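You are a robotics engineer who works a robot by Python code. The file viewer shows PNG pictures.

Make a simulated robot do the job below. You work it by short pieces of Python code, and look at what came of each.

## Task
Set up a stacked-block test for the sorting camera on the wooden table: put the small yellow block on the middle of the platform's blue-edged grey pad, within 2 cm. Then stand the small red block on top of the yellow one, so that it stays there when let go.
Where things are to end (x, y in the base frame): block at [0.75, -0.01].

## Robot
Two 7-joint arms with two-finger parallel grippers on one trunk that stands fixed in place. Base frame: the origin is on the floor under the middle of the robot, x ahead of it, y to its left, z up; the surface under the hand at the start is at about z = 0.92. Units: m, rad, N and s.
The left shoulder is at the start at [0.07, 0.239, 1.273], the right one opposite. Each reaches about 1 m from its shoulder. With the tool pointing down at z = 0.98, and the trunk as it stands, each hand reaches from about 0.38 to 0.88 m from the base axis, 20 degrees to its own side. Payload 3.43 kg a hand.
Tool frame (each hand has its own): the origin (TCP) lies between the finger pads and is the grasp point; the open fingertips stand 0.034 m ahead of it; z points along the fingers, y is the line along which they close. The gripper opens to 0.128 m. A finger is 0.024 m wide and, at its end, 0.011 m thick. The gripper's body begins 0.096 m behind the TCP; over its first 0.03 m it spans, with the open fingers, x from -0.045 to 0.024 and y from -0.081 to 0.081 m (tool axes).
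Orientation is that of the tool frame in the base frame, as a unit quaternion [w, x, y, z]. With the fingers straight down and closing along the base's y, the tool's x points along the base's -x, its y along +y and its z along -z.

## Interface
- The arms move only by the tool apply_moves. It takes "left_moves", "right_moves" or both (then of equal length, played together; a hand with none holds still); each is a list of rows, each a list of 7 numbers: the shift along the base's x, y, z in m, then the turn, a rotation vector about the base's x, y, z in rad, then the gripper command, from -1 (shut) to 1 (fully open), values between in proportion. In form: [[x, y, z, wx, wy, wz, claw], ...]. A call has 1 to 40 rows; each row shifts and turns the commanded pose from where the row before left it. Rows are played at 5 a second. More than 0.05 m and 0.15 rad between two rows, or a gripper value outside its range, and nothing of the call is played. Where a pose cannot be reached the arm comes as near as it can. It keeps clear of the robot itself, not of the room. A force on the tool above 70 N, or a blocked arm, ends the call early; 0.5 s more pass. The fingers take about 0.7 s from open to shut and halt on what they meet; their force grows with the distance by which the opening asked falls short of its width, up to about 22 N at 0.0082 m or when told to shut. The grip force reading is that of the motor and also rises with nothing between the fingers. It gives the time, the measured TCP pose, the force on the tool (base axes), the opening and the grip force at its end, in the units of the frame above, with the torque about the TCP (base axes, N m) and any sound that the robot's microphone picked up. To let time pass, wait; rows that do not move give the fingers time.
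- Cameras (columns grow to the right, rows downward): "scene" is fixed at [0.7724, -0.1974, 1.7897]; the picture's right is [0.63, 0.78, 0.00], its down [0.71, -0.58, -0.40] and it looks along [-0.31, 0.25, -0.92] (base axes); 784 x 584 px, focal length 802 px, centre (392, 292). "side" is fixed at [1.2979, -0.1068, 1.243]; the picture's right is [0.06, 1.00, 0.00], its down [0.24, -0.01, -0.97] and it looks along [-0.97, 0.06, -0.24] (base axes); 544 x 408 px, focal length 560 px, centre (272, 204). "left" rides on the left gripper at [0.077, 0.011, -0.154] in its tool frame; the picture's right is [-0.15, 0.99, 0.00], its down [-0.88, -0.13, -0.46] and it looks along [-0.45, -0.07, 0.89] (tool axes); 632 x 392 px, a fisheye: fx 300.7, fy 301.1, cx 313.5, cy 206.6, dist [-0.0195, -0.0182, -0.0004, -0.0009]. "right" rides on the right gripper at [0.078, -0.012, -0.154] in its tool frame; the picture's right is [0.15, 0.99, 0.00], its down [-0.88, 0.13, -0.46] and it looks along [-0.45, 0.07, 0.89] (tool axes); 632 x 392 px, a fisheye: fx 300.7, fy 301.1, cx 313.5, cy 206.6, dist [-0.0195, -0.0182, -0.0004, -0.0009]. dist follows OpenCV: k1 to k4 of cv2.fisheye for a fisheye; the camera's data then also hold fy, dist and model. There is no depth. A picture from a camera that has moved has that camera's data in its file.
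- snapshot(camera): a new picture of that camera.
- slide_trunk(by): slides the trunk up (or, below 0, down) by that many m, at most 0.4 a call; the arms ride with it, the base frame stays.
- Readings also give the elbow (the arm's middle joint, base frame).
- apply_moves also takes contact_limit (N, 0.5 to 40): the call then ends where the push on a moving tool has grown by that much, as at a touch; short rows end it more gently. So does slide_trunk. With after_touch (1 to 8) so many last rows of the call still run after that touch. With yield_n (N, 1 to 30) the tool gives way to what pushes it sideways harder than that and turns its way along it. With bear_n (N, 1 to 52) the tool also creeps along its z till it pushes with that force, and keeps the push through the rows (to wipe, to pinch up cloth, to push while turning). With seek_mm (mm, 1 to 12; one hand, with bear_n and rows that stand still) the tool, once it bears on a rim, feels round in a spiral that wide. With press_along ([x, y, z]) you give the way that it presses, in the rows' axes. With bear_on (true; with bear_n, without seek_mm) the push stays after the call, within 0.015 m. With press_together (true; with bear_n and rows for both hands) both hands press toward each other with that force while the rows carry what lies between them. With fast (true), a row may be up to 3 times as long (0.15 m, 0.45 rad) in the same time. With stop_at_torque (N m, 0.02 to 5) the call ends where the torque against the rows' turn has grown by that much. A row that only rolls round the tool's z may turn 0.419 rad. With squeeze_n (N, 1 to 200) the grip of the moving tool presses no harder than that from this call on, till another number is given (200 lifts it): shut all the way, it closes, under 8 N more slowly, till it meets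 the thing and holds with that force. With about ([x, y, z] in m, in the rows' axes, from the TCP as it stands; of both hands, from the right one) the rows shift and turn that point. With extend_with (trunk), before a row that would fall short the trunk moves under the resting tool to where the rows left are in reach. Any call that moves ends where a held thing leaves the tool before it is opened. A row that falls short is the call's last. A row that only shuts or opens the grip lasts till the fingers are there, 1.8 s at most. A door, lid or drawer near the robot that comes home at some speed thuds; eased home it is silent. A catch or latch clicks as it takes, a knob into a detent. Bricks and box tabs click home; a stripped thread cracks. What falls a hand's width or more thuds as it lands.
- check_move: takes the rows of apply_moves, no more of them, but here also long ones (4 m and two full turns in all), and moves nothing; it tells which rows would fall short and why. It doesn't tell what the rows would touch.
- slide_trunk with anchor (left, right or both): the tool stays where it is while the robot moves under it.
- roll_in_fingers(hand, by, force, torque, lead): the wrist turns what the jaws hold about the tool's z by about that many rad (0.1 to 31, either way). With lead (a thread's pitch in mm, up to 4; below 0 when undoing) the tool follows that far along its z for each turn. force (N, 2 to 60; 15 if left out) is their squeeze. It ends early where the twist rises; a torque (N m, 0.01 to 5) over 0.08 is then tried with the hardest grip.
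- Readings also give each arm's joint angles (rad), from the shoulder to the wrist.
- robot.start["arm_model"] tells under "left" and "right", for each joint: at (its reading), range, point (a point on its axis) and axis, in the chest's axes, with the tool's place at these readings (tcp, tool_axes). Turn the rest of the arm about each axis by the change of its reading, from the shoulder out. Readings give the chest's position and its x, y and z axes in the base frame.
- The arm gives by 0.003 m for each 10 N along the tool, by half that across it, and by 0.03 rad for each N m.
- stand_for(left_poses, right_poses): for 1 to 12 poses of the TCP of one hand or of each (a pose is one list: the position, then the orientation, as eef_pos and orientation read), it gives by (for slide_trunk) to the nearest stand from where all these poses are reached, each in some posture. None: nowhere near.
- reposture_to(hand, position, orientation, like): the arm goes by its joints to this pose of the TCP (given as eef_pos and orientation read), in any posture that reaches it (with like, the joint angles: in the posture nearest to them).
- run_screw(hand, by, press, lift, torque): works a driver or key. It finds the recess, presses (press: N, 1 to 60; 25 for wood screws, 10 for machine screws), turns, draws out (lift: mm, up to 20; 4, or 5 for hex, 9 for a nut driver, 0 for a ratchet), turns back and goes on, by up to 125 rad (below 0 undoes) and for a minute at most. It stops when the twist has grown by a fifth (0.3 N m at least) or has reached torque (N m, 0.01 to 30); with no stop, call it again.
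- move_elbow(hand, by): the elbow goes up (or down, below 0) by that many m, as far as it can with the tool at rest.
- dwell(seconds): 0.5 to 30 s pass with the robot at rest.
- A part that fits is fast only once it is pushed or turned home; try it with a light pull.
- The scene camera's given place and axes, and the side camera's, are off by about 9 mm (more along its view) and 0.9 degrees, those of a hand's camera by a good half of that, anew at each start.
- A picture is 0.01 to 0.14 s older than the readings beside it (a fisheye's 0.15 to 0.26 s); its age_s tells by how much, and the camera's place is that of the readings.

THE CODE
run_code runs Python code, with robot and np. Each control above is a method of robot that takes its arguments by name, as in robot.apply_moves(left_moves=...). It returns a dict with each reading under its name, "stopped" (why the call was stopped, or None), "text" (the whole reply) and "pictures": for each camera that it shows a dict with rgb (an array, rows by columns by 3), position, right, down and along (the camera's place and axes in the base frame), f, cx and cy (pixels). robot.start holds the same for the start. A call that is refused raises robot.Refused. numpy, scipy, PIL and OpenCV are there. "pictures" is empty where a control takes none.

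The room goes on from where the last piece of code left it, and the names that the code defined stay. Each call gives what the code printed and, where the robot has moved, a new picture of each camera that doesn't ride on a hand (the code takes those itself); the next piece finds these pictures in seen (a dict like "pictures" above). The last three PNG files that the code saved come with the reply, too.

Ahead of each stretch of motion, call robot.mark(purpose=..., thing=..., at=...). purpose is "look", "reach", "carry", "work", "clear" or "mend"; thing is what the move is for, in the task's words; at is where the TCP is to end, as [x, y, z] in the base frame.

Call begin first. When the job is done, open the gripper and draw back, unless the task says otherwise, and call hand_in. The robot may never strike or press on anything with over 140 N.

Request:
begin()

```text
The code runs in /workdir/runs/start0.
time: 0.0
left_eef_pos: [0.4808, 0.2056, 1.21]
left_orientation: [-0.001, 0.0, 1.0, -0.001]
left_force: [-0.2, 0.5, 0.3]
left_torque: [0.01, 0.02, 0.01]
left_opening: 0.128
left_grasp_force: 0.0
left_joint angles: [1.805, 0.778, -1.34, 2.103, 1.922, -1.817, 1.389]
left_elbow: [0.3859, 0.5191, 1.3529]
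right_eef_pos: [0.5221, -0.3014, 1.1862]
right_orientation: [-0.002, 0.0, 1.0, 0.0]
right_force: [0.5, 0.2, -1.6]
right_torque: [-0.01, -0.02, -0.02]
right_opening: 0.1279
right_grasp_force: 0.0
right_joint angles: [1.676, 0.946, -1.269, 1.997, -1.349, 1.894, -2.046]
right_elbow: [0.3415, -0.5676, 1.3127]
trunk travel left (down, up): [-0.753, 0.187]
chest position: [0.0047, -0.0, 1.2717]
chest axes: [[1.0, 0.0, -0.0038], [0.0, 1.0, 0.0003], [0.0038, -0.0003, 1.0]]
at 0 s; pictures: scene, side
```

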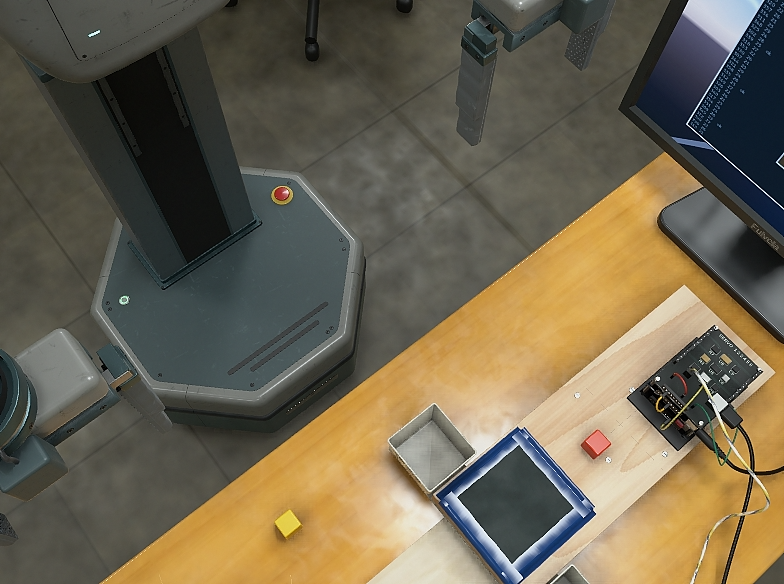

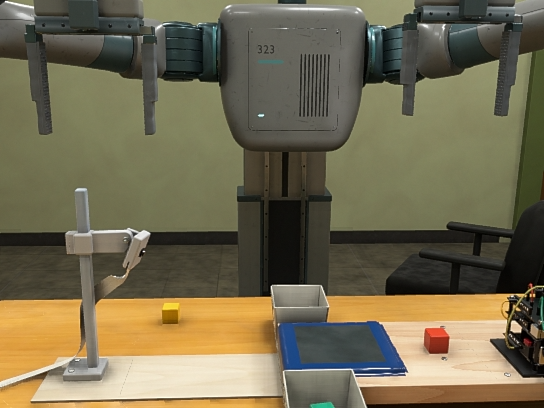

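```python
from PIL import Image
import cv2
print(robot.start.keys())
pics={}
for c in ['scene','side','left','right']:
    r=robot.snapshot(camera=c)
    pics[c]=r['pictures'][c]
    print(c,{k:v for k,v in pics[c].items() if k!='rgb'})
def save(p,name,box=None,s=2):
    im=Image.fromarray(p['rgb'])
    if box: im=im.crop(box)
    im=im.resize((int(im.width*s),int(im.height*s)),Image.BICUBIC)
    im.save(name)
save(pics['left'],'l.png');save(pics['right'],'r.png');save(pics['side'],'side.png',s=2.5)
print(robot.start['arm_model'])
```

```text
dict_keys(['stopped', 'text', 'time', 'left_eef_pos', 'left_orientation', 'left_force', 'left_torque', 'left_opening', 'left_grasp_force', 'left_joint angles', 'left_elbow', 'right_eef_pos', 'right_orientation', 'right_force', 'right_torque', 'right_opening', 'right_grasp_force', 'right_joint angles', 'right_elbow', 'trunk travel left (down, up)', 'chest position', 'chest axes', 'pictures', 'arm_model'])
scene {'position': array([ 0.7724, -0.1974,  1.7897]), 'right': array([0.6288, 0.7776, 0.    ]), 'down': array([ 0.7115, -0.5754, -0.4034]), 'along': array([-0.3137,  0.2536, -0.915 ]), 'f': 802.3, 'cx': 392.0, 'cy': 292.0, 'age_s': 0.052}
side {'position': array([ 1.2979, -0.1068,  1.243 ]), 'right': array([0.0624, 0.9981, 0.    ]), 'down': array([ 0.2358, -0.0147, -0.9717]), 'along': array([-0.9698,  0.0606, -0.2362]), 'f': 560.5, 'cx': 272.0, 'cy': 204.0, 'age_s': 0.049}
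left {'position': array([0.404 , 0.2148, 1.3648]), 'right': array([ 0.1441,  0.9895, -0.0016]), 'down': array([ 0.8818, -0.1278,  0.4541]), 'along': array([ 0.4491, -0.0669, -0.891 ]), 'f': 300.7, 'cx': 313.5, 'cy': 206.6, 'fy': 301.1, 'dist': array([-0.0195, -0.0182, -0.0004, -0.0009]), 'model': 'fisheye', 'age_s': 0.208}
right {'position': array([ 0.4449, -0.3122,  1.3409]), 'right': array([-0.1469,  0.9891,  0.0011]), 'down': array([0.8812, 0.1304, 0.4544]), 'along': array([ 0.4493,  0.0677, -0.8908]), 'f': 300.7, 'cx': 313.5, 'cy': 206.6, 'fy': 301.1, 'dist': array([-0.0195, -0.0182, -0.0004, -0.0009]), 'model': 'fisheye', 'age_s': 0.19}
{'left': {'at': [1.80432, 0.77877, -1.34024, 2.10382, 1.92073, -1.81636, 1.38963], 'range': [[-1.15192, 2.96706], [-0.40143, 2.56563], [-2.56563, 2.56563], [0.03491, 2.51327], [-2.86234, 2.86234], [-2.00713, 2.00713], [-3.00197, 3.00197]], 'point': [[0.0651, 0.1637, 0.0006], [0.0651, 0.2398, 0.0005], [0.154, 0.3301, 0.022], [0.3814, 0.5182, 0.0847], [0.4298, 0.4237, 0.1221], [0.4698, 0.2054, 0.1782], [0.4701, 0.2054, 0.1232]], 'axis': [[0.0, -1.0, 0.0003], [-0.2352, 0.0003, 0.9719], [-0.6918, -0.7025, -0.1672], [0.385, -0.1629, -0.9084], [-0.1746, 0.9537, -0.245], [-0.9833, -0.1817, -0.0067], [-0.0069, 0.0007, 1.0]], 'slides': [False, False, False, False, False, False, False], 'tcp': [0.4714, 0.2052, -0.0578], 'tool_axes': [[-1.0, -0.0015, -0.0069], [-0.0015, 1.0, -0.0007], [0.0069, -0.0007, -1.0]]}, 'right': {'at': [1.67464, 0.94649, -1.26851, 1.99648, -1.34931, 1.89281, -2.0457], 'range': [[-1.15192, 2.96706], [-0.40143, 2.56563], [-2.56563, 2.56563], [0.03491, 2.51327], [-2.86234, 2.86234], [-2.00713, 2.00713], [-3.00197, 3.00197]], 'point': [[0.0651, -0.1629, 0.0007], [0.0651, -0.239, 0.0007], [0.1398, -0.3433, 0.0088], [0.3382,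 -0.5684, 0.0401], [0.4119, -0.4942, 0.0815], [0.5109, -0.3011, 0.1545], [0.5113, -0.3011, 0.0995]], 'axis': [[0.0, -1.0, 0.0003], [0.1076, -0.0003, -0.9942], [0.5811, -0.8114, 0.0631], [-0.3428, -0.1737, 0.9232], [0.4323, 0.8433, 0.3192], [-0.889, 0.4579, -0.006], [0.0066, -0.0002, -1.0]], 'slides': [False, False, False, False, False, False, False], 'tcp': [0.5125, -0.3012, -0.0814], 'tool_axes': [[-1.0, 0.0008, -0.0066], [0.0008, 1.0, -0.0002], [0.0066, -0.0002, -1.0]]}}
at 0 s; pictures: l.png, r.png, side.png
```

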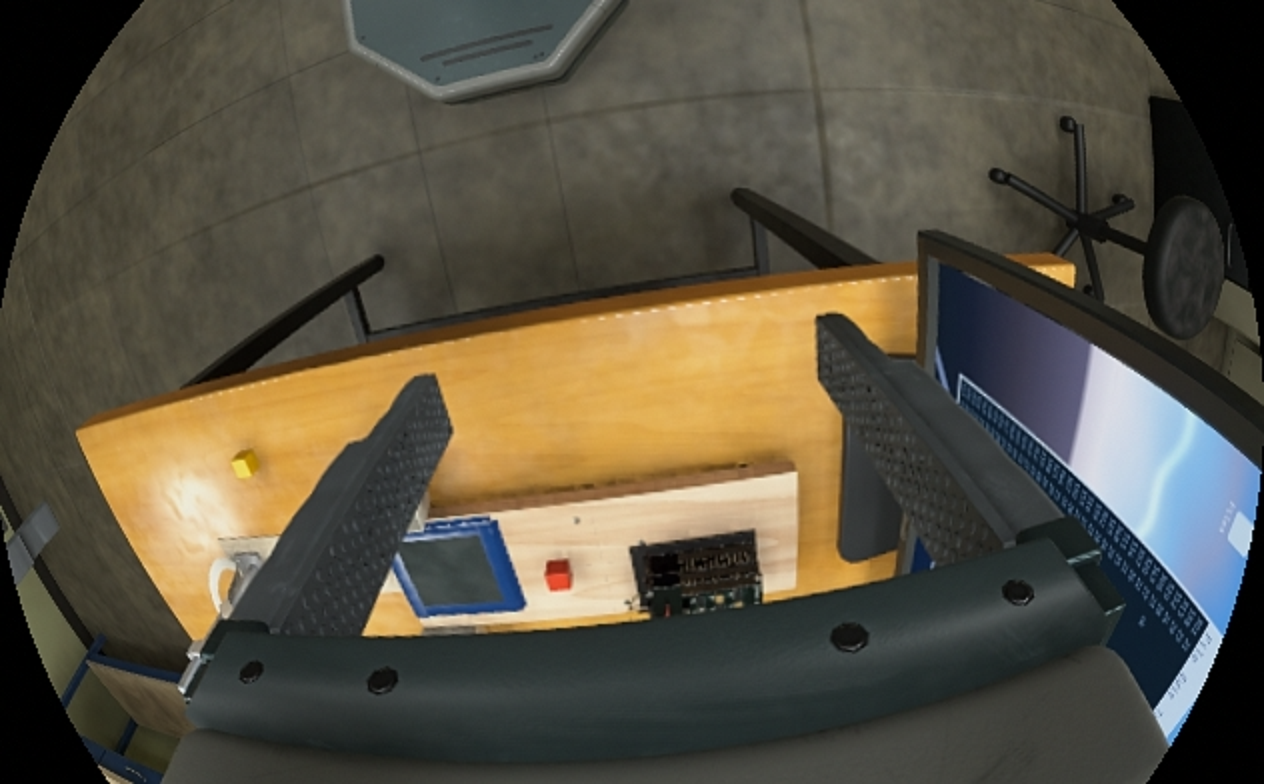

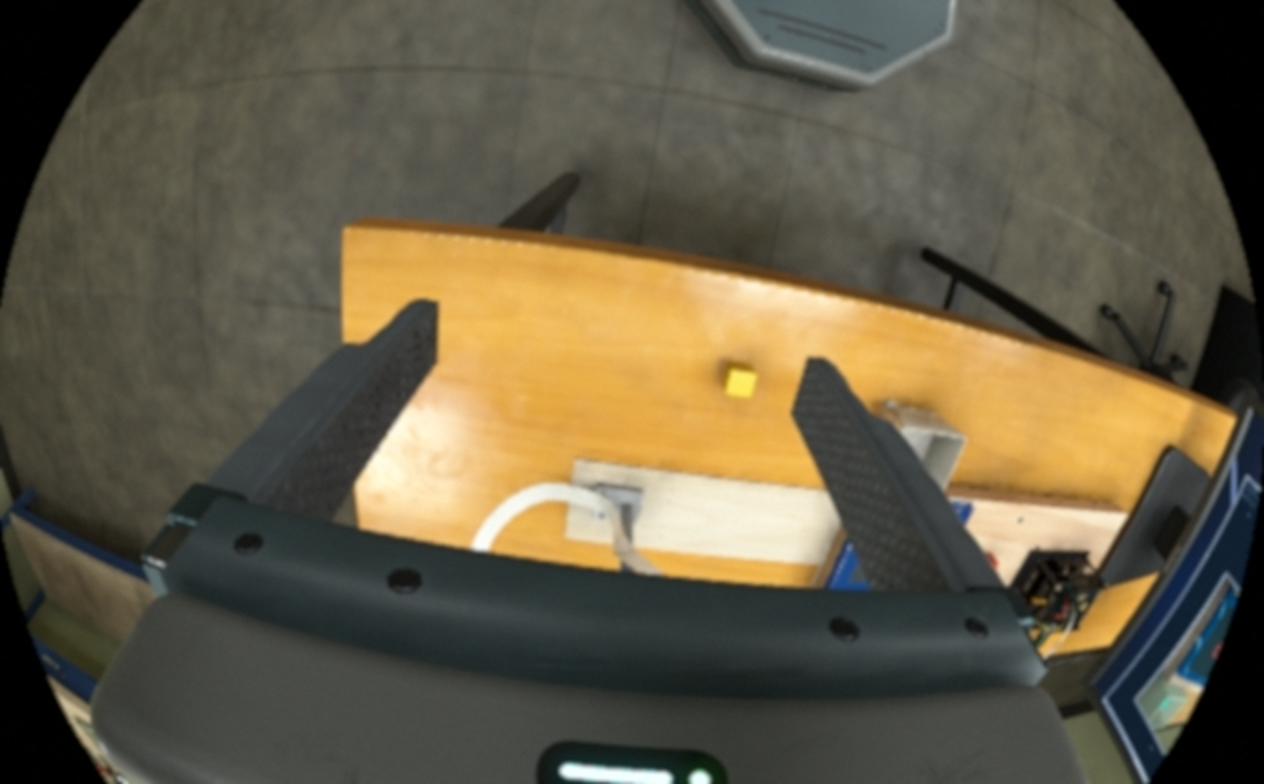

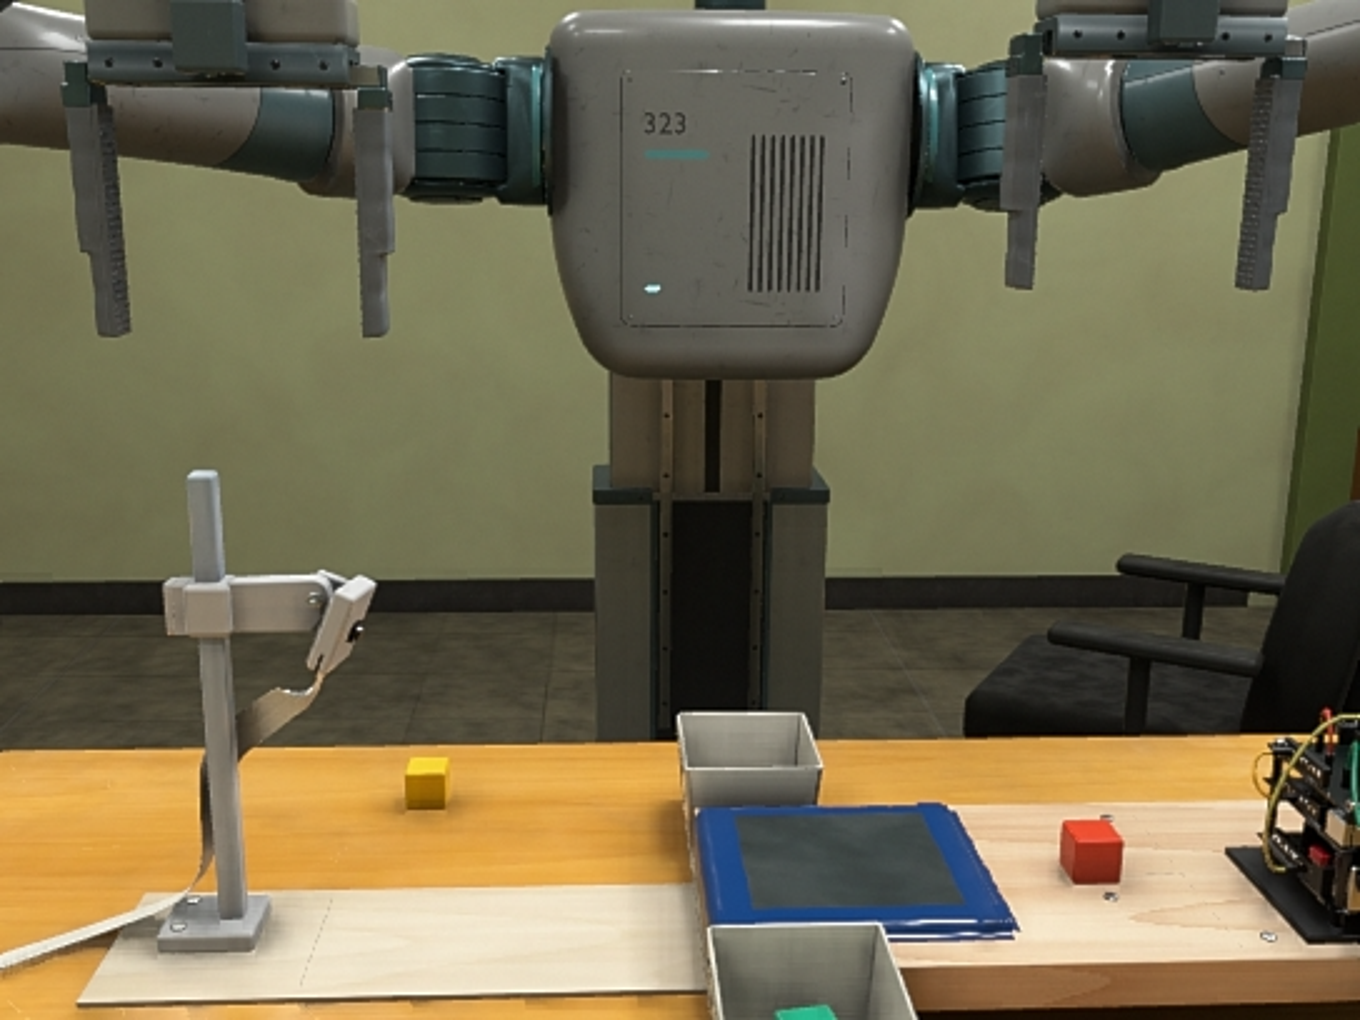

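```python
def crop(p,box,s):
    im=Image.fromarray(p['rgb']).crop(box)
    return im.resize((int(im.width*s),int(im.height*s)),Image.BICUBIC)
from PIL import ImageDraw
def gridcrop(p,box,s,step=10):
    im=crop(p,box,s); d=ImageDraw.Draw(im)
    for x in range((box[0]//step+1)*step,box[2],step):
        X=(x+0.5-box[0])*s; d.line([(X,0),(X,6)],fill=(255,255,255)); d.text((X-8,8),str(x),fill=(255,255,255))
    for y in range((box[1]//step+1)*step,box[3],step):
        Y=(y+0.5-box[1])*s; d.line([(0,Y),(6,Y)],fill=(255,255,255)); d.text((8,Y-5),str(y),fill=(255,255,255))
    return im
def hcat(ims,name):
    W=sum(i.width for i in ims);H=max(i.height for i in ims)
    o=Image.new('RGB',(W,H));x=0
    for i in ims:o.paste(i,(x,0));x+=i.width
    o.save(name)
hcat([gridcrop(pics['scene'],(263,499,313,549),12),gridcrop(pics['scene'],(571,419,621,469),12)],'a.png')
hcat([gridcrop(pics['side'],(146,288,196,338),12),gridcrop(pics['side'],(411,315,461,365),12)],'b.png')
hcat([gridcrop(pics['scene'],(380,390,630,584),3.2,20),gridcrop(pics['side'],(260,270,460,408),4,20)],'c.png')
```

```text
at 0 s; pictures: a.png, b.png, c.png
```

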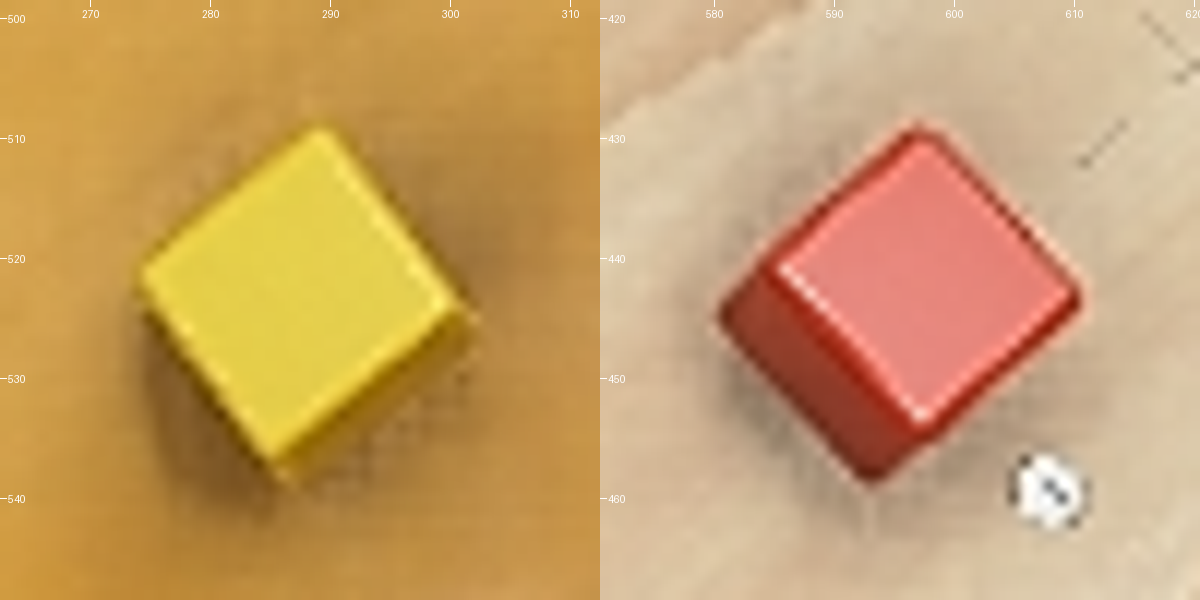

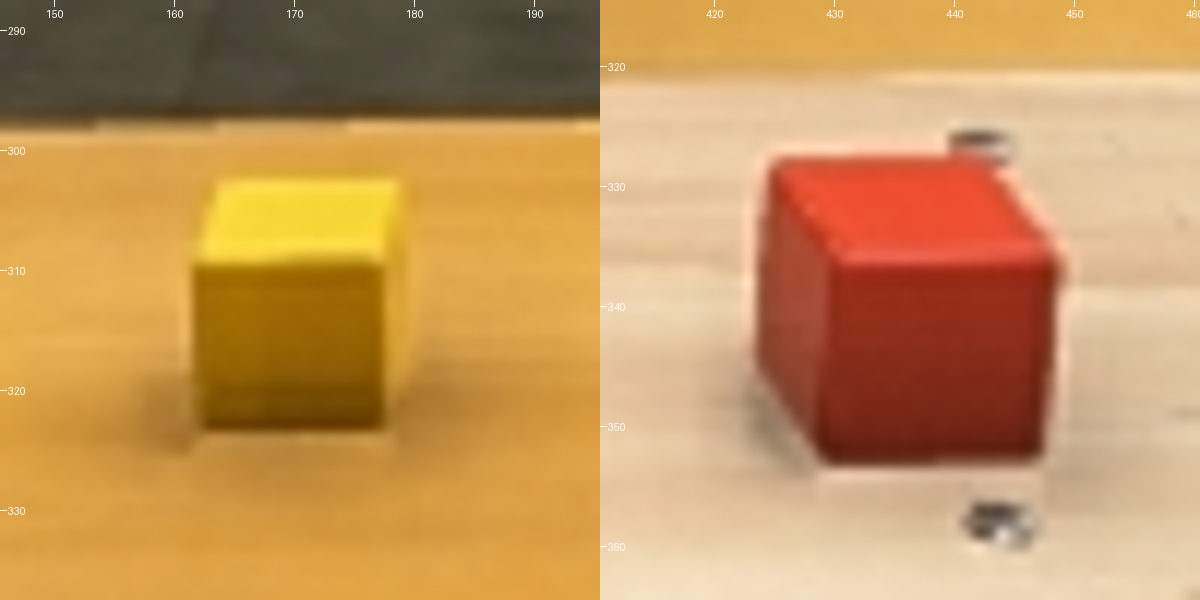

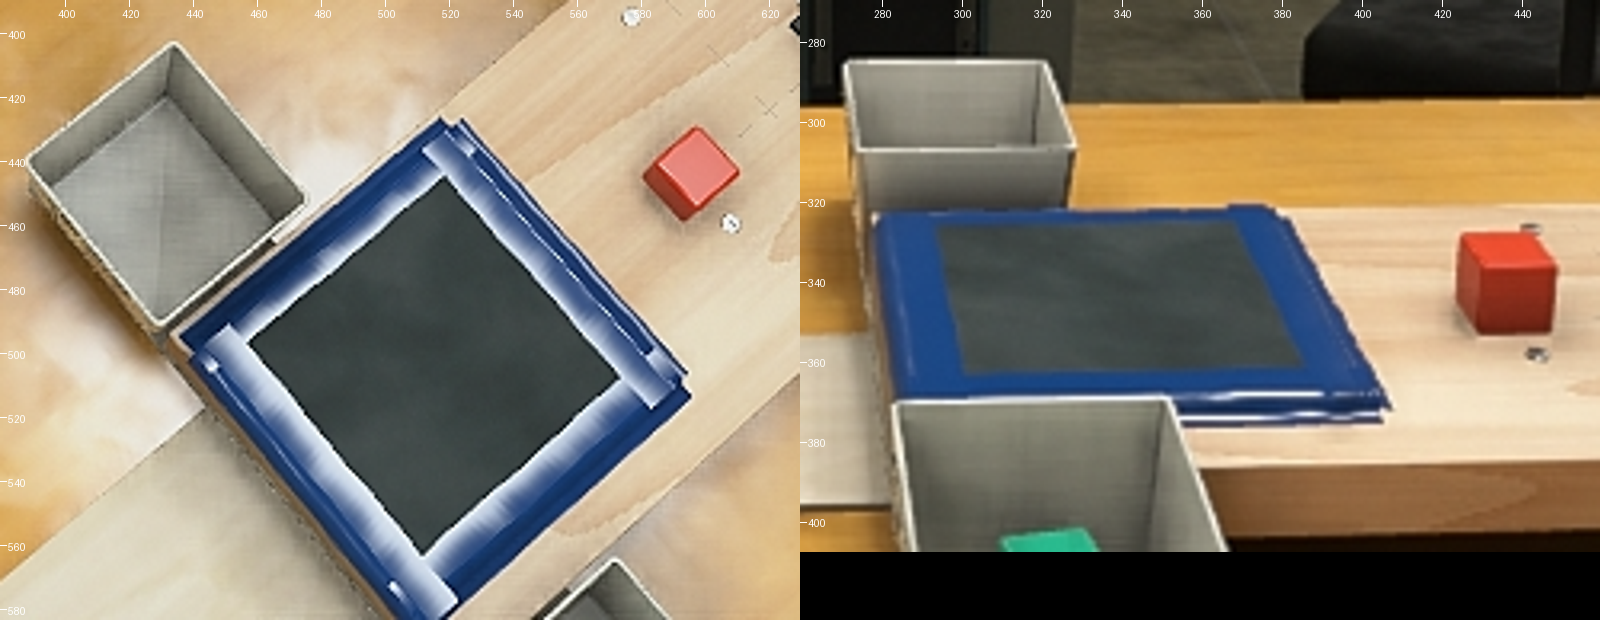

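```python
def ray(p,u,v):
    if p.get('model')=='fisheye':
        K=np.array([[p['f'],0,p['cx']],[0,p['fy'],p['cy']],[0,0,1]])
        x,y=cv2.fisheye.undistortPoints(np.array([[[u,v]]],float),K,np.array(p['dist'],float))[0,0]
    else:
        x,y=(u-p['cx'])/p['f'],(v-p['cy'])/p['f']
    d=x*np.array(p['right'])+y*np.array(p['down'])+np.array(p['along'])
    return np.array(p['position']),d/np.linalg.norm(d)
def proj(p,X):
    d=np.array(X)-p['position']; c=np.array([d@p['right'],d@p['down'],d@p['along']])
    if p.get('model')=='fisheye':
        r=np.hypot(c[0],c[1]);th=np.arctan2(r,c[2]);k=p['dist']
        td=th*(1+k[0]*th**2+k[1]*th**4+k[2]*th**6+k[3]*th**8)
        return np.array([p['cx']+p['f']*td*c[0]/r,p['cy']+p['fy']*td*c[1]/r])
    return np.array([p['cx']+p['f']*c[0]/c[2],p['cy']+p['f']*c[1]/c[2]])
def tri(obs):
    A=np.zeros((3,3));b=np.zeros(3);rs=[ray(*o) for o in obs]
    for o,d in rs:
        M=np.eye(3)-np.outer(d,d);A+=M;b+=M@o
    X=np.linalg.solve(A,b)
    return X,[round(float(np.linalg.norm(np.cross(X-o,d))),4) for o,d in rs]
def onz(p,u,v,z):
    o,d=ray(p,u,v);return o+d*(z-o[2])/d[2]
np.set_printoptions(precision=4,suppress=True)
S,D=pics['scene'],pics['side']
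pts={
'y -x-y':((273.8,521.3),(163.5,302.5)),
'y -x+y':((289.3,508.7),(179,302.5)),
'y +x+y':((301,523.8),(177.6,309.3)),
'y +x-y':((285.2,537.3),(161.7,309.4)),
'r -x-y':((584,440.5),(424.5,327.7)),
'r -x+y':((597.3,428.3),(442.6,327.5)),
'r +x+y':((611,443.2),(449,336.2)),
'r +x-y':((597.2,455.5),(430,336.5)),
'p -x-y':((456.5,496.3),(293.5,325.6)),
'p -x+y':((518.5,444.3),(368.5,324.6)),
'p +x+y':((573,507.5),(385,361.3)),
'p +x-y':((511.3,563),(300.5,362.8)),
'b -x-y':((388,439.3),(270.5,285)),
'b -x+y':((433.8,402.7),(320.8,284.7)),
'b +x+y':((475.5,451.8),(328,306.3)),
'b +x-y':((429,491.8),(273.5,306.8)),
'screw1':((576.8,395),(442,326.5)),
'screw2':((607.8,459.4),(443.6,358)),
}
for k,(a,b) in pts.items():
    print(k,*tri([(S,*a),(D,*b)]))
hcat([gridcrop(pics['left'],(100,210,150,260),12),gridcrop(pics['right'],(345,165,395,215),12)],'a.png')
hcat([gridcrop(pics['left'],(190,245,310,325),10)],'b.png')
hcat([gridcrop(pics['right'],(400,190,530,310),8)],'c.png')
```

```text
y -x-y [ 0.6046 -0.2124  0.9426] [0.0059, 0.0059]
y -x+y [ 0.6043 -0.1924  0.9419] [0.0061, 0.0061]
y +x+y [ 0.624  -0.1922  0.941 ] [0.006, 0.006]
y +x-y [ 0.6246 -0.2125  0.9418] [0.0061, 0.0061]
r -x-y [0.7474 0.0872 0.9661] [0.007, 0.007]
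r -x+y [0.747  0.1074 0.9655] [0.0071, 0.0071]
r +x+y [0.7672 0.1071 0.9654] [0.0069, 0.0069]
r +x-y [0.7672 0.0867 0.9657] [0.0069, 0.0069]
p -x-y [ 0.7051 -0.0513  0.9528] [0.0065, 0.0065]
p -x+y [0.7059 0.0356 0.9514] [0.0071, 0.0071]
p +x+y [0.789  0.034  0.9512] [0.0064, 0.0064]
p +x-y [ 0.7886 -0.0521  0.9526] [0.006, 0.006]
b -x-y [ 0.6176 -0.0719  0.9684] [0.0058, 0.0058]
b -x+y [ 0.6177 -0.0078  0.9667] [0.0074, 0.0074]
b +x+y [ 0.6846 -0.0085  0.9663] [0.0068, 0.0068]
b +x-y [ 0.6853 -0.0729  0.9681] [0.0062, 0.0062]
screw1 [0.706  0.1231 0.9462] [0.0071, 0.0071]
screw2 [0.7771 0.0992 0.9458] [0.0069, 0.0069]
at 0 s; pictures: a.png, b.png, c.png
```

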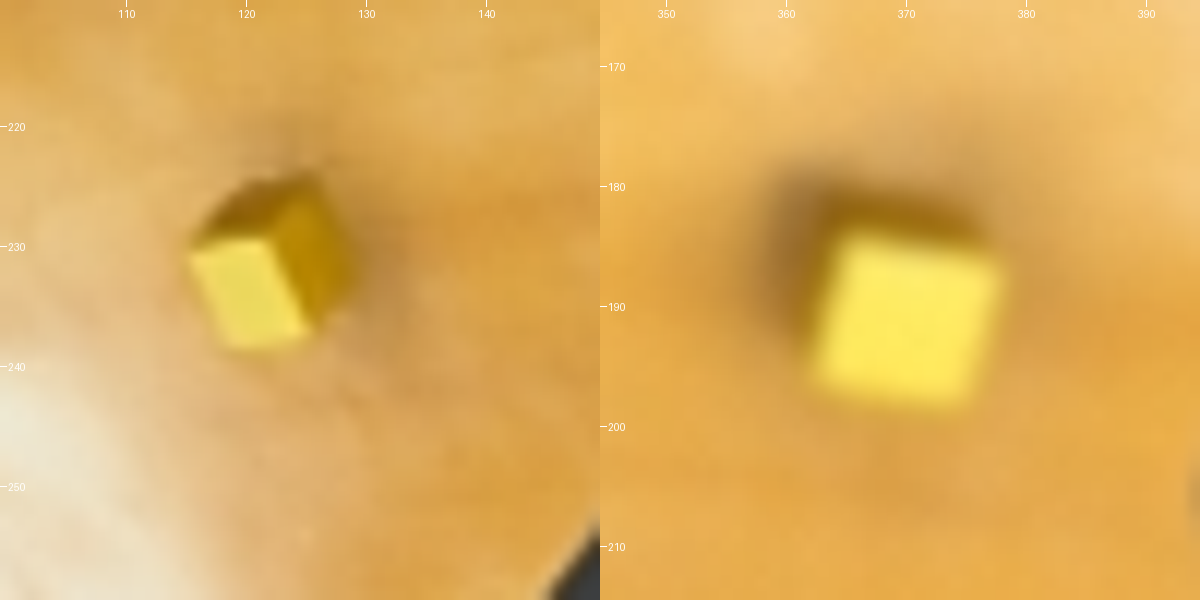

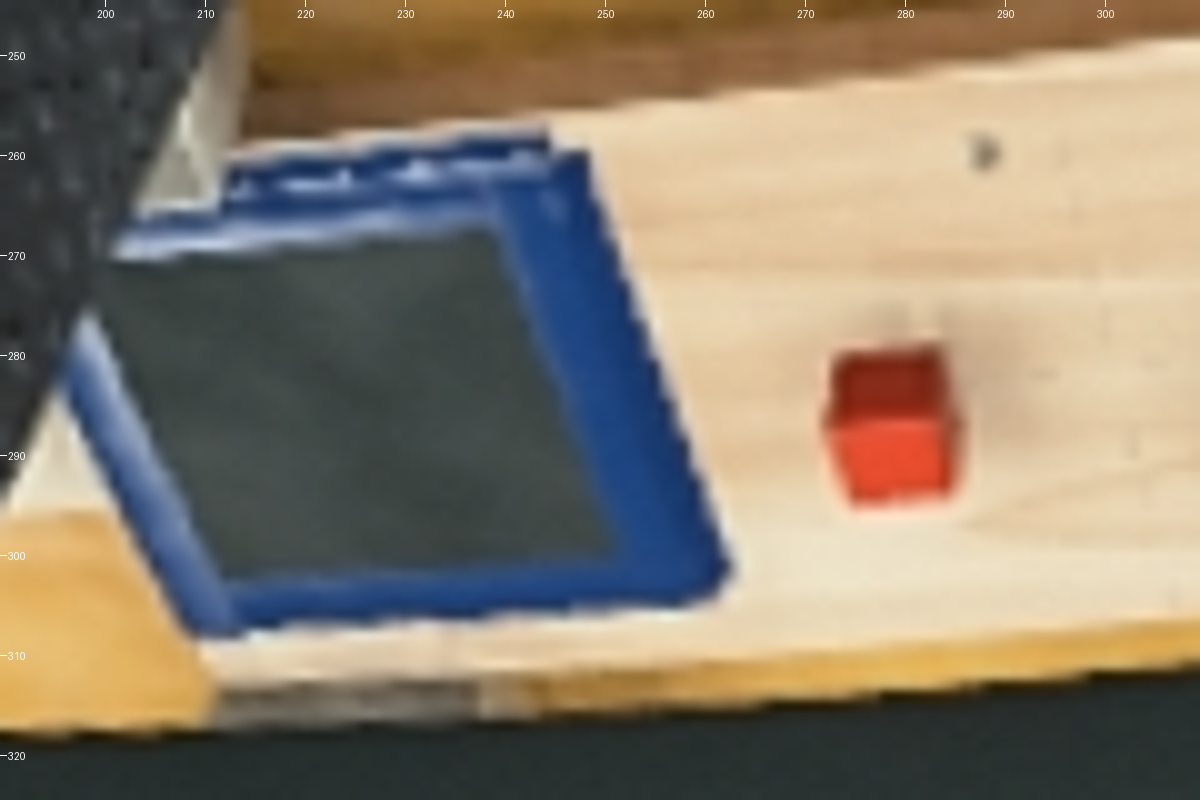

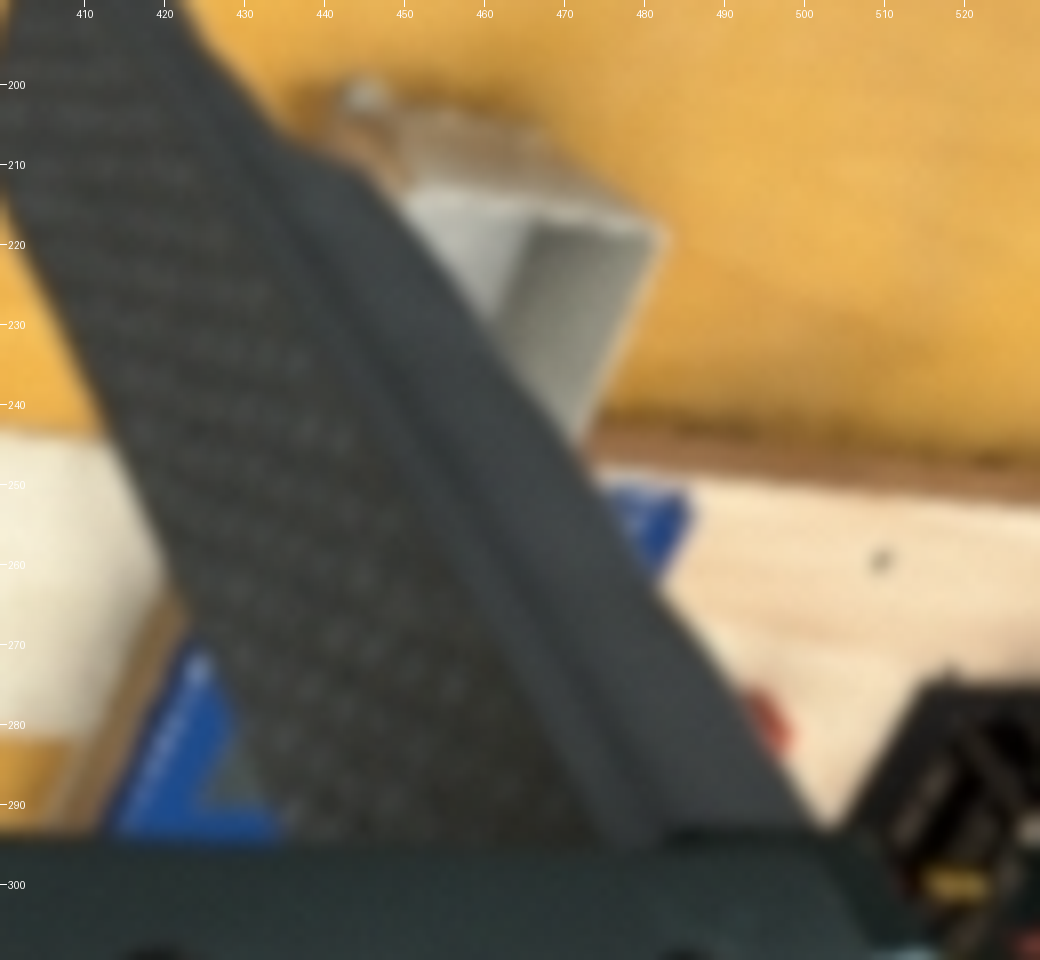

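```python
from scipy.optimize import least_squares
from scipy.spatial.transform import Rotation as Rot
Lp,Rp=pics['left'],pics['right']
obs=[] # (camname, pic, pointname, u, v, sigma)
for k,(a,b) in pts.items():
    obs+= [('scene',S,k,*a,0.6),('side',D,k,*b,0.6)]
for k,uv in {'y -x-y':(114.8,230.2),'y -x+y':(121.8,229),'y +x+y':(125.8,237.8),'y +x-y':(118.6,239),
  'r -x-y':(272,286.6),'r -x+y':(284,285.8),'r +x+y':(285.2,294.2),'r +x-y':(274.3,295.2),
  'p -x+y':(239,267),'p +x+y':(252,299.8),'p +x-y':(212,302.6),'screw1':(287.8,259.7)}.items(): obs.append(('left',Lp,k,*uv,0.7))
for k,uv in {'y -x-y':(364.6,183.6),'y -x+y':(378.2,185.8),'y +x+y':(375,198.7),'y +x-y':(362,197),
  'b -x+y':(483,218),'screw1':(509.6,259.5),'p +x-y':(423.8,290.5)}.items(): obs.append(('right',Rp,k,*uv,0.8))
cams=['scene','side','left','right']
def corr(p,c):
    # c: 3 shift, 3 rot in camera axes
    Rm=np.array([p['right'],p['down'],p['along']]).T
    q=dict(p);q['position']=p['position']+Rm@c[:3]
    R2=Rm@Rot.from_rotvec(c[3:]).as_matrix()
    q['right'],q['down'],q['along']=R2.T
    return q
def BA(obs,extra=None,fixed={}):
    names=sorted({o[2] for o in obs if o[2] not in fixed})
    X0=[]
    for n in names:
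        X0.append(tri([(o[1],o[3],o[4]) for o in obs if o[2]==n])[0])
    x0=np.r_[np.zeros(24),np.ravel(X0)]
    sig=np.r_[[.005,.005,.008,.009,.009,.009]*2,[.003,.003,.004,.005,.005,.005]*2]
    def unpack(x):
        C={c:x[6*i:6*i+6] for i,c in enumerate(cams)}
        P={n:x[24+3*i:27+3*i] for i,n in enumerate(names)};P.update(fixed)
        return C,P
    def f(x):
        C,P=unpack(x); r=list(x[:24]/sig);cache={}
        for c,p,n,u,v,s in obs:
            if id(p) not in cache: cache[id(p)]=corr(p,C[c])
            r+=list((proj(cache[id(p)],P[n])-[u,v])/s)
        if extra: r+=extra(P)
        return np.array(r)
    res=least_squares(f,x0,x_scale=0.01)
    C,P=unpack(res.x)
    cov=np.linalg.inv(res.jac.T@res.jac);sd=np.sqrt(np.diag(cov))
    print('chi2',2*res.cost,'n',len(res.fun)-len(x0))
    return C,P,{n:sd[24+3*i:27+3*i] for i,n in enumerate(names)}
def extra(P):
    r=[]
    for t in 'yrpb':
        z=np.array([P[k][2] for k in P if k.startswith(t+' ')]); r+=list((z-z.mean())/0.0004)
    r.append((P['screw1'][2]-P['screw2'][2])/0.0005)
    return r
C,P,SD=BA(obs,extra)
for k in P: print(k,P[k],SD[k])
print(C)
for t in 'yrp': print(t,np.mean([P[k] for k in P if k.startswith(t+' ')],0))
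hcat([gridcrop(D,(20,90,170,150),5),gridcrop(D,(390,70,530,130),5)],'a.png')
hcat([gridcrop(S,(440,0,620,160),4,20),gridcrop(S,(0,350,200,560),4,20)],'b.png')
hcat([gridcrop(Lp,(180,140,450,240),3,20),gridcrop(Rp,(180,140,450,240),3,20)],'c.png')
```

```text
chi2 25.19760517777513 n 73
b +x+y [ 0.684  -0.0075  0.9678] [0.0028 0.0024 0.0039]
b +x-y [ 0.6847 -0.0717  0.968 ] [0.0028 0.0024 0.0038]
b -x+y [ 0.6167 -0.007   0.9678] [0.0027 0.0025 0.0039]
b -x-y [ 0.6165 -0.0708  0.968 ] [0.0027 0.0024 0.0039]
p +x+y [0.7885 0.0354 0.953 ] [0.0032 0.0025 0.0038]
p +x-y [ 0.7886 -0.0506  0.9532] [0.0031 0.0024 0.0038]
p -x+y [0.7051 0.0366 0.9531] [0.003  0.0025 0.0038]
p -x-y [ 0.7046 -0.0501  0.9532] [0.0029 0.0024 0.0038]
r +x+y [0.7662 0.1083 0.9675] [0.0032 0.0027 0.0038]
r +x-y [0.7662 0.088  0.9675] [0.0031 0.0026 0.0038]
r -x+y [0.7459 0.1088 0.9674] [0.0031 0.0027 0.0038]
r -x-y [0.7461 0.0885 0.9675] [0.0031 0.0026 0.0038]
screw1 [0.7047 0.1243 0.9481] [0.003  0.0027 0.0039]
screw2 [0.7761 0.1005 0.948 ] [0.0032 0.0027 0.0039]
y +x+y [ 0.624  -0.1913  0.941 ] [0.0027 0.0025 0.004 ]
y +x-y [ 0.6244 -0.2117  0.9411] [0.0027 0.0026 0.0041]
y -x+y [ 0.6037 -0.1916  0.941 ] [0.0027 0.0025 0.0041]
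y -x-y [ 0.6038 -0.2118  0.9411] [0.0027 0.0026 0.0041]
{'scene': array([ 0.001 , -0.0022, -0.0053,  0.005 ,  0.0049, -0.0008]), 'side': array([-0.0015,  0.0014,  0.0028,  0.0007, -0.0065, -0.0045]), 'left': array([-0.0008, -0.0026,  0.0013,  0.0023,  0.0006,  0.0099]), 'right': array([ 0.0001,  0.0029, -0.0002, -0.0035,  0.0011, -0.004 ])}
y [ 0.614  -0.2016  0.941 ]
r [0.7561 0.0984 0.9675]
p [ 0.7467 -0.0072  0.9531]
at 0 s; pictures: a.png, b.png, c.png
```

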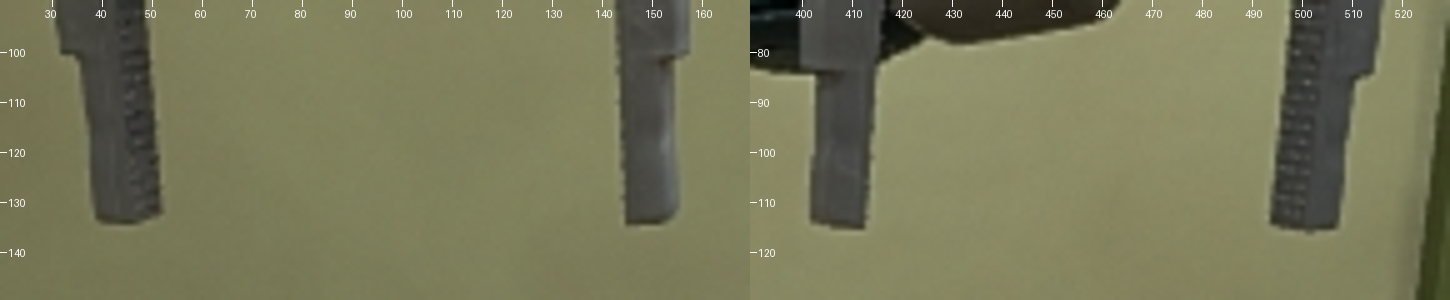

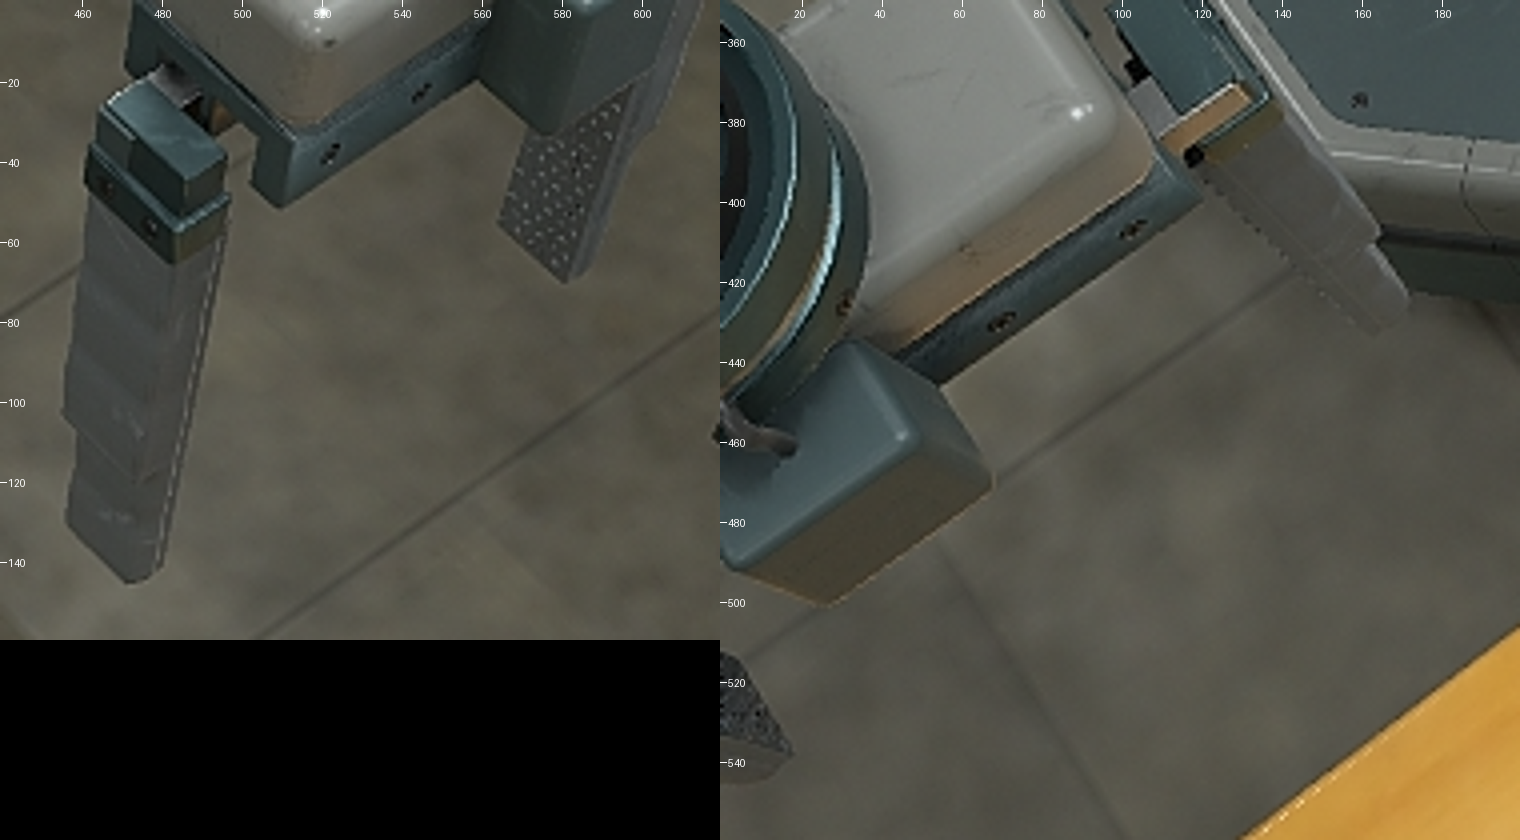

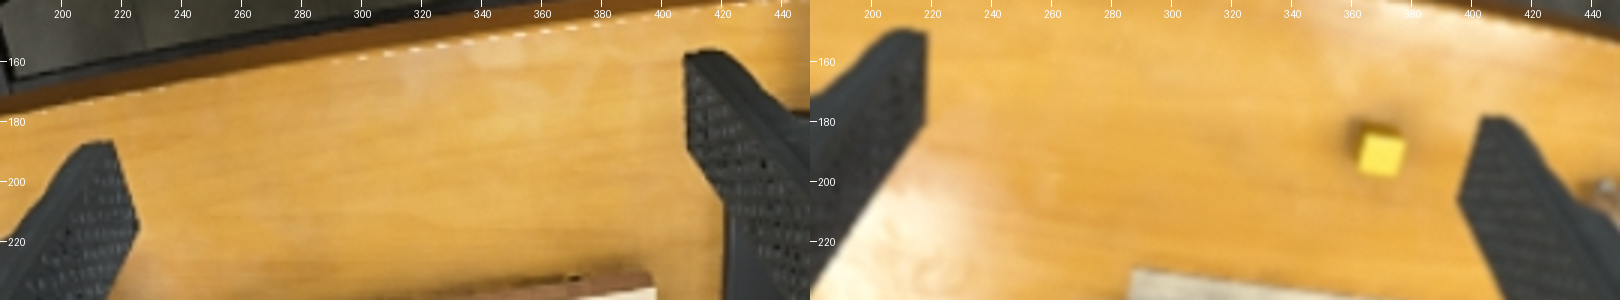

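```python
def Rq(q): return Rot.from_quat([q[1],q[2],q[3],q[0]])
st=robot.start
def tip(r,h,sx,sy):
    return np.array(r[h+'_eef_pos'])+Rq(r[h+'_orientation']).apply([-sx*0.012,sy*r[h+'_opening']/2,0.034])
for h in ['left','right']:
    for sy in (-1,1):
        for sx in (-1,1):
            X=tip(st,h,sx,sy)
            print(h,sx,sy,X,[ (c,proj(corr(pics[c],C[c]),X).round(1)) for c in ['scene','side',h]])
hcat([gridcrop(Lp,(195,175,245,225),10),gridcrop(Lp,(390,148,440,198),10)],'a.png')
hcat([gridcrop(Rp,(190,140,240,190),10),gridcrop(Rp,(380,168,430,218),10)],'b.png')
Dc=corr(D,C['side'])
b=onz(Dc,92,366,0.933);print('stand base',b)
for uv in [(81,188),(150,233),(130,268),(66,232)]:
    o,d=ray(Dc,*uv);print(o+d*(b[0]-0.005-o[0])/d[0])
```

```text
left -1 -1 [0.4687 0.1415 1.1762] [('scene', array([464.9, 123.2])), ('side', array([409.3, 113.5])), ('left', array([223.3, 184.1]))]
left 1 -1 [0.4927 0.1415 1.1761] [('scene', array([482., 140.])), ('side', array([414.2, 114.9])), ('left', array([232.3, 214.3]))]
left -1 1 [0.4687 0.2695 1.1759] [('scene', array([563.7,  55.3])), ('side', array([493.7, 113.6])), ('left', array([409.1, 156.9]))]
left 1 1 [0.4927 0.2695 1.1758] [('scene', array([581. ,  70.7])), ('side', array([500.9, 114.9])), ('left', array([410. , 189.3]))]
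right -1 -1 [ 0.51   -0.3654  1.1522] [('scene', array([  7.8, 512.7])), ('side', array([ 53.1, 134. ])), ('right', array([221.1, 148.7]))]
right 1 -1 [ 0.534  -0.3654  1.1522] [('scene', array([ 22.7, 537.5])), ('side', array([ 47.3, 136.1])), ('right', array([220., 181.]))]
right -1 1 [ 0.51   -0.2374  1.1522] [('scene', array([148.1, 412.3])), ('side', array([147.3, 133.7])), ('right', array([404.9, 175.2]))]
right 1 1 [ 0.534  -0.2374  1.1522] [('scene', array([163.9, 434.7])), ('side', array([144.5, 135.8])), ('right', array([396.2, 205.3]))]
stand base [ 0.7478 -0.2685  0.933 ]
[ 0.7428 -0.2668  1.1251]
[ 0.7428 -0.2014  1.0778]
[ 0.7428 -0.2236  1.0405]
[ 0.7428 -0.285   1.08  ]
at 0 s; pictures: a.png, b.png
```

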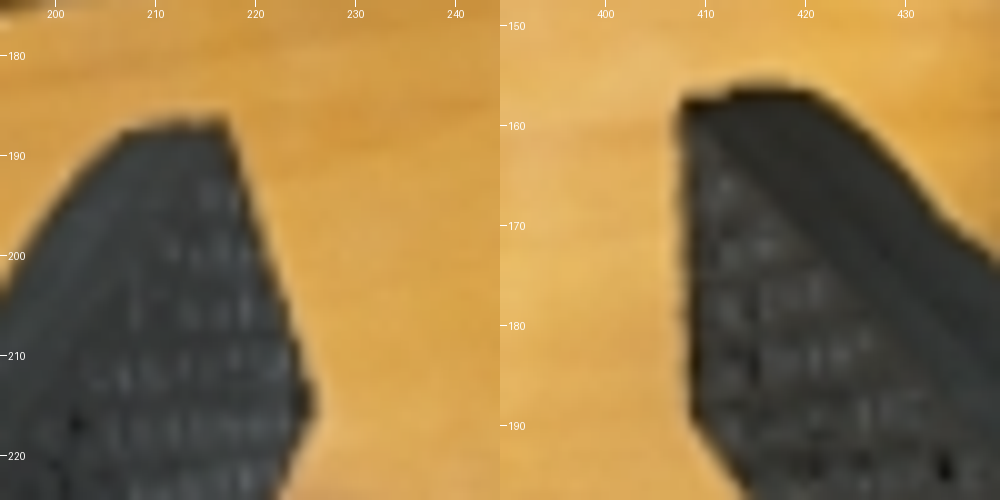

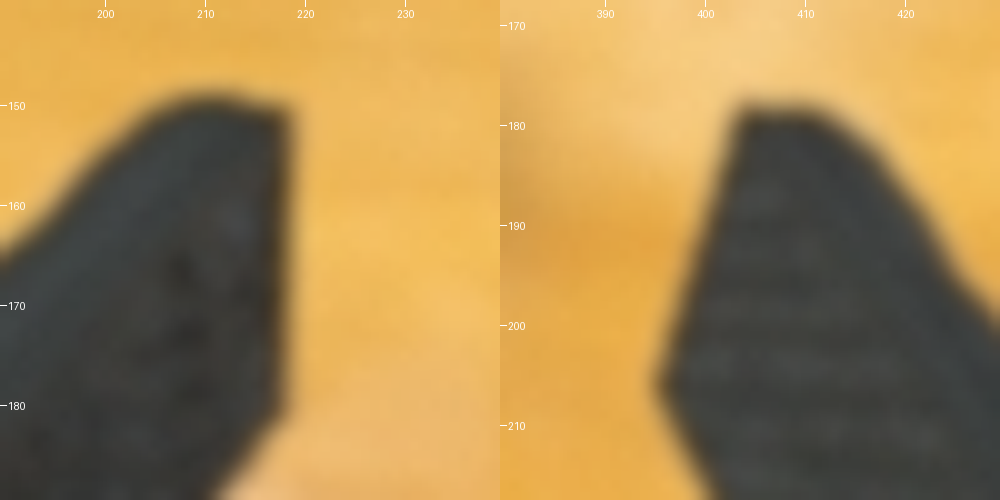

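```python
fixed={}
def tip(r,h,sx,sy):
    return np.array(r[h+'_eef_pos'])+Rq(r[h+'_orientation']).apply([-sx*0.0115,sy*r[h+'_opening']/2,0.0333])
T={('left',-1,-1):{'left':(217.3,186.2)},
('left',1,-1):{'left':(226.2,215.5),'side':(412.5,115.3),'scene':(480,140.5)},
('left',-1,1):{'left':(407.3,157),'side':(493.2,114),'scene':(563.5,55.3)},
('left',1,1):{'left':(408.3,189.5),'scene':(580.5,70.3)},
('right',-1,-1):{'right':(219,149.7),'side':(52.3,132.2)},
('right',1,-1):{'right':(218.2,181),'scene':(18.3,537.8)},
('right',-1,1):{'right':(403.3,177.5)},
('right',1,1):{'right':(394.8,206.3),'side':(144.5,134.2)}}
for k,v in T.items():
    n='tip%s%d%d'%k; fixed[n]=tip(st,*k)
    for c,uv in v.items(): obs.append((c,pics[c],n,*uv,1.2))
C,P,SD=BA(obs,extra,fixed)
print(C)
for t in 'yrp': print(t,np.mean([P[k] for k in P if k.startswith(t+' ')],0),SD[t+' +x+y'])
print(P['screw1'])
for c,p,n,u,v,s in obs:
    if n in fixed: print(c,n,proj(corr(p,C[c]),P[n])-[u,v])
r=robot.check_move(right_moves=[[0.092,0.1,-0.17,0,0,0,0],[0,0,-0.057,0,0,0,0],[0,0,0.08,0,0,0,0],[0.135,0.195,0,0,0,0,0],[0,0,-0.05,0,0,0,0]]);print(r['text'])
r=robot.check_move(right_moves=[[0.234,0.4,-0.14,0,0,0,0],[0,0,-0.06,0,0,0,0]]);print(r['text'])
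r=robot.check_move(left_moves=[[0.275,-0.107,-0.16,0,0,0,0],[0,0,-0.065,0,0,0,0],[-0.01,-0.105,0.04,0,0,0,0]]);print(r['text'])
```

```text
chi2 34.600511066515196 n 105
{'scene': array([ 0.0026, -0.0032, -0.0037,  0.0047,  0.0047, -0.0026]), 'side': array([-0.0003,  0.0036,  0.0023,  0.0025, -0.0059, -0.0089]), 'left': array([ 0.0026, -0.0034,  0.0047,  0.0007, -0.0021,  0.0114]), 'right': array([ 0.0011,  0.0022, -0.0002, -0.0046,  0.0025, -0.0049])}
y [ 0.6143 -0.1995  0.9394] [0.001  0.0007 0.0011]
r [0.7559 0.1007 0.9669] [0.001  0.0009 0.0012]
p [ 0.7467 -0.0049  0.9522] [0.001  0.0008 0.0012]
[0.7045 0.1266 0.9476]
left tipleft-1-1 [ 0.5757 -0.3868]
left tipleft1-1 [ 0.7019 -0.3368]
side tipleft1-1 [ 0.731  -0.7432]
scene tipleft1-1 [ 0.5931 -0.6819]
left tipleft-11 [-0.3799  0.6496]
side tipleft-11 [-0.302  -0.2517]
scene tipleft-11 [0.005  0.3943]
left tipleft11 [-0.3384 -0.1691]
scene tipleft11 [-0.3991  0.2079]
right tipright-1-1 [-0.0346  0.496 ]
side tipright-1-1 [-0.049  -0.1811]
right tipright1-1 [-0.2249  0.2309]
scene tipright1-1 [ 0.4227 -0.0403]
right tipright-11 [ 0.032  -0.7002]
right tipright11 [ 0.095  -0.5051]
side tipright11 [-0.8026 -0.1113]
every row is in reach
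every row is in reach
every row is in reach
at 0 s; pictures: scene, side
```

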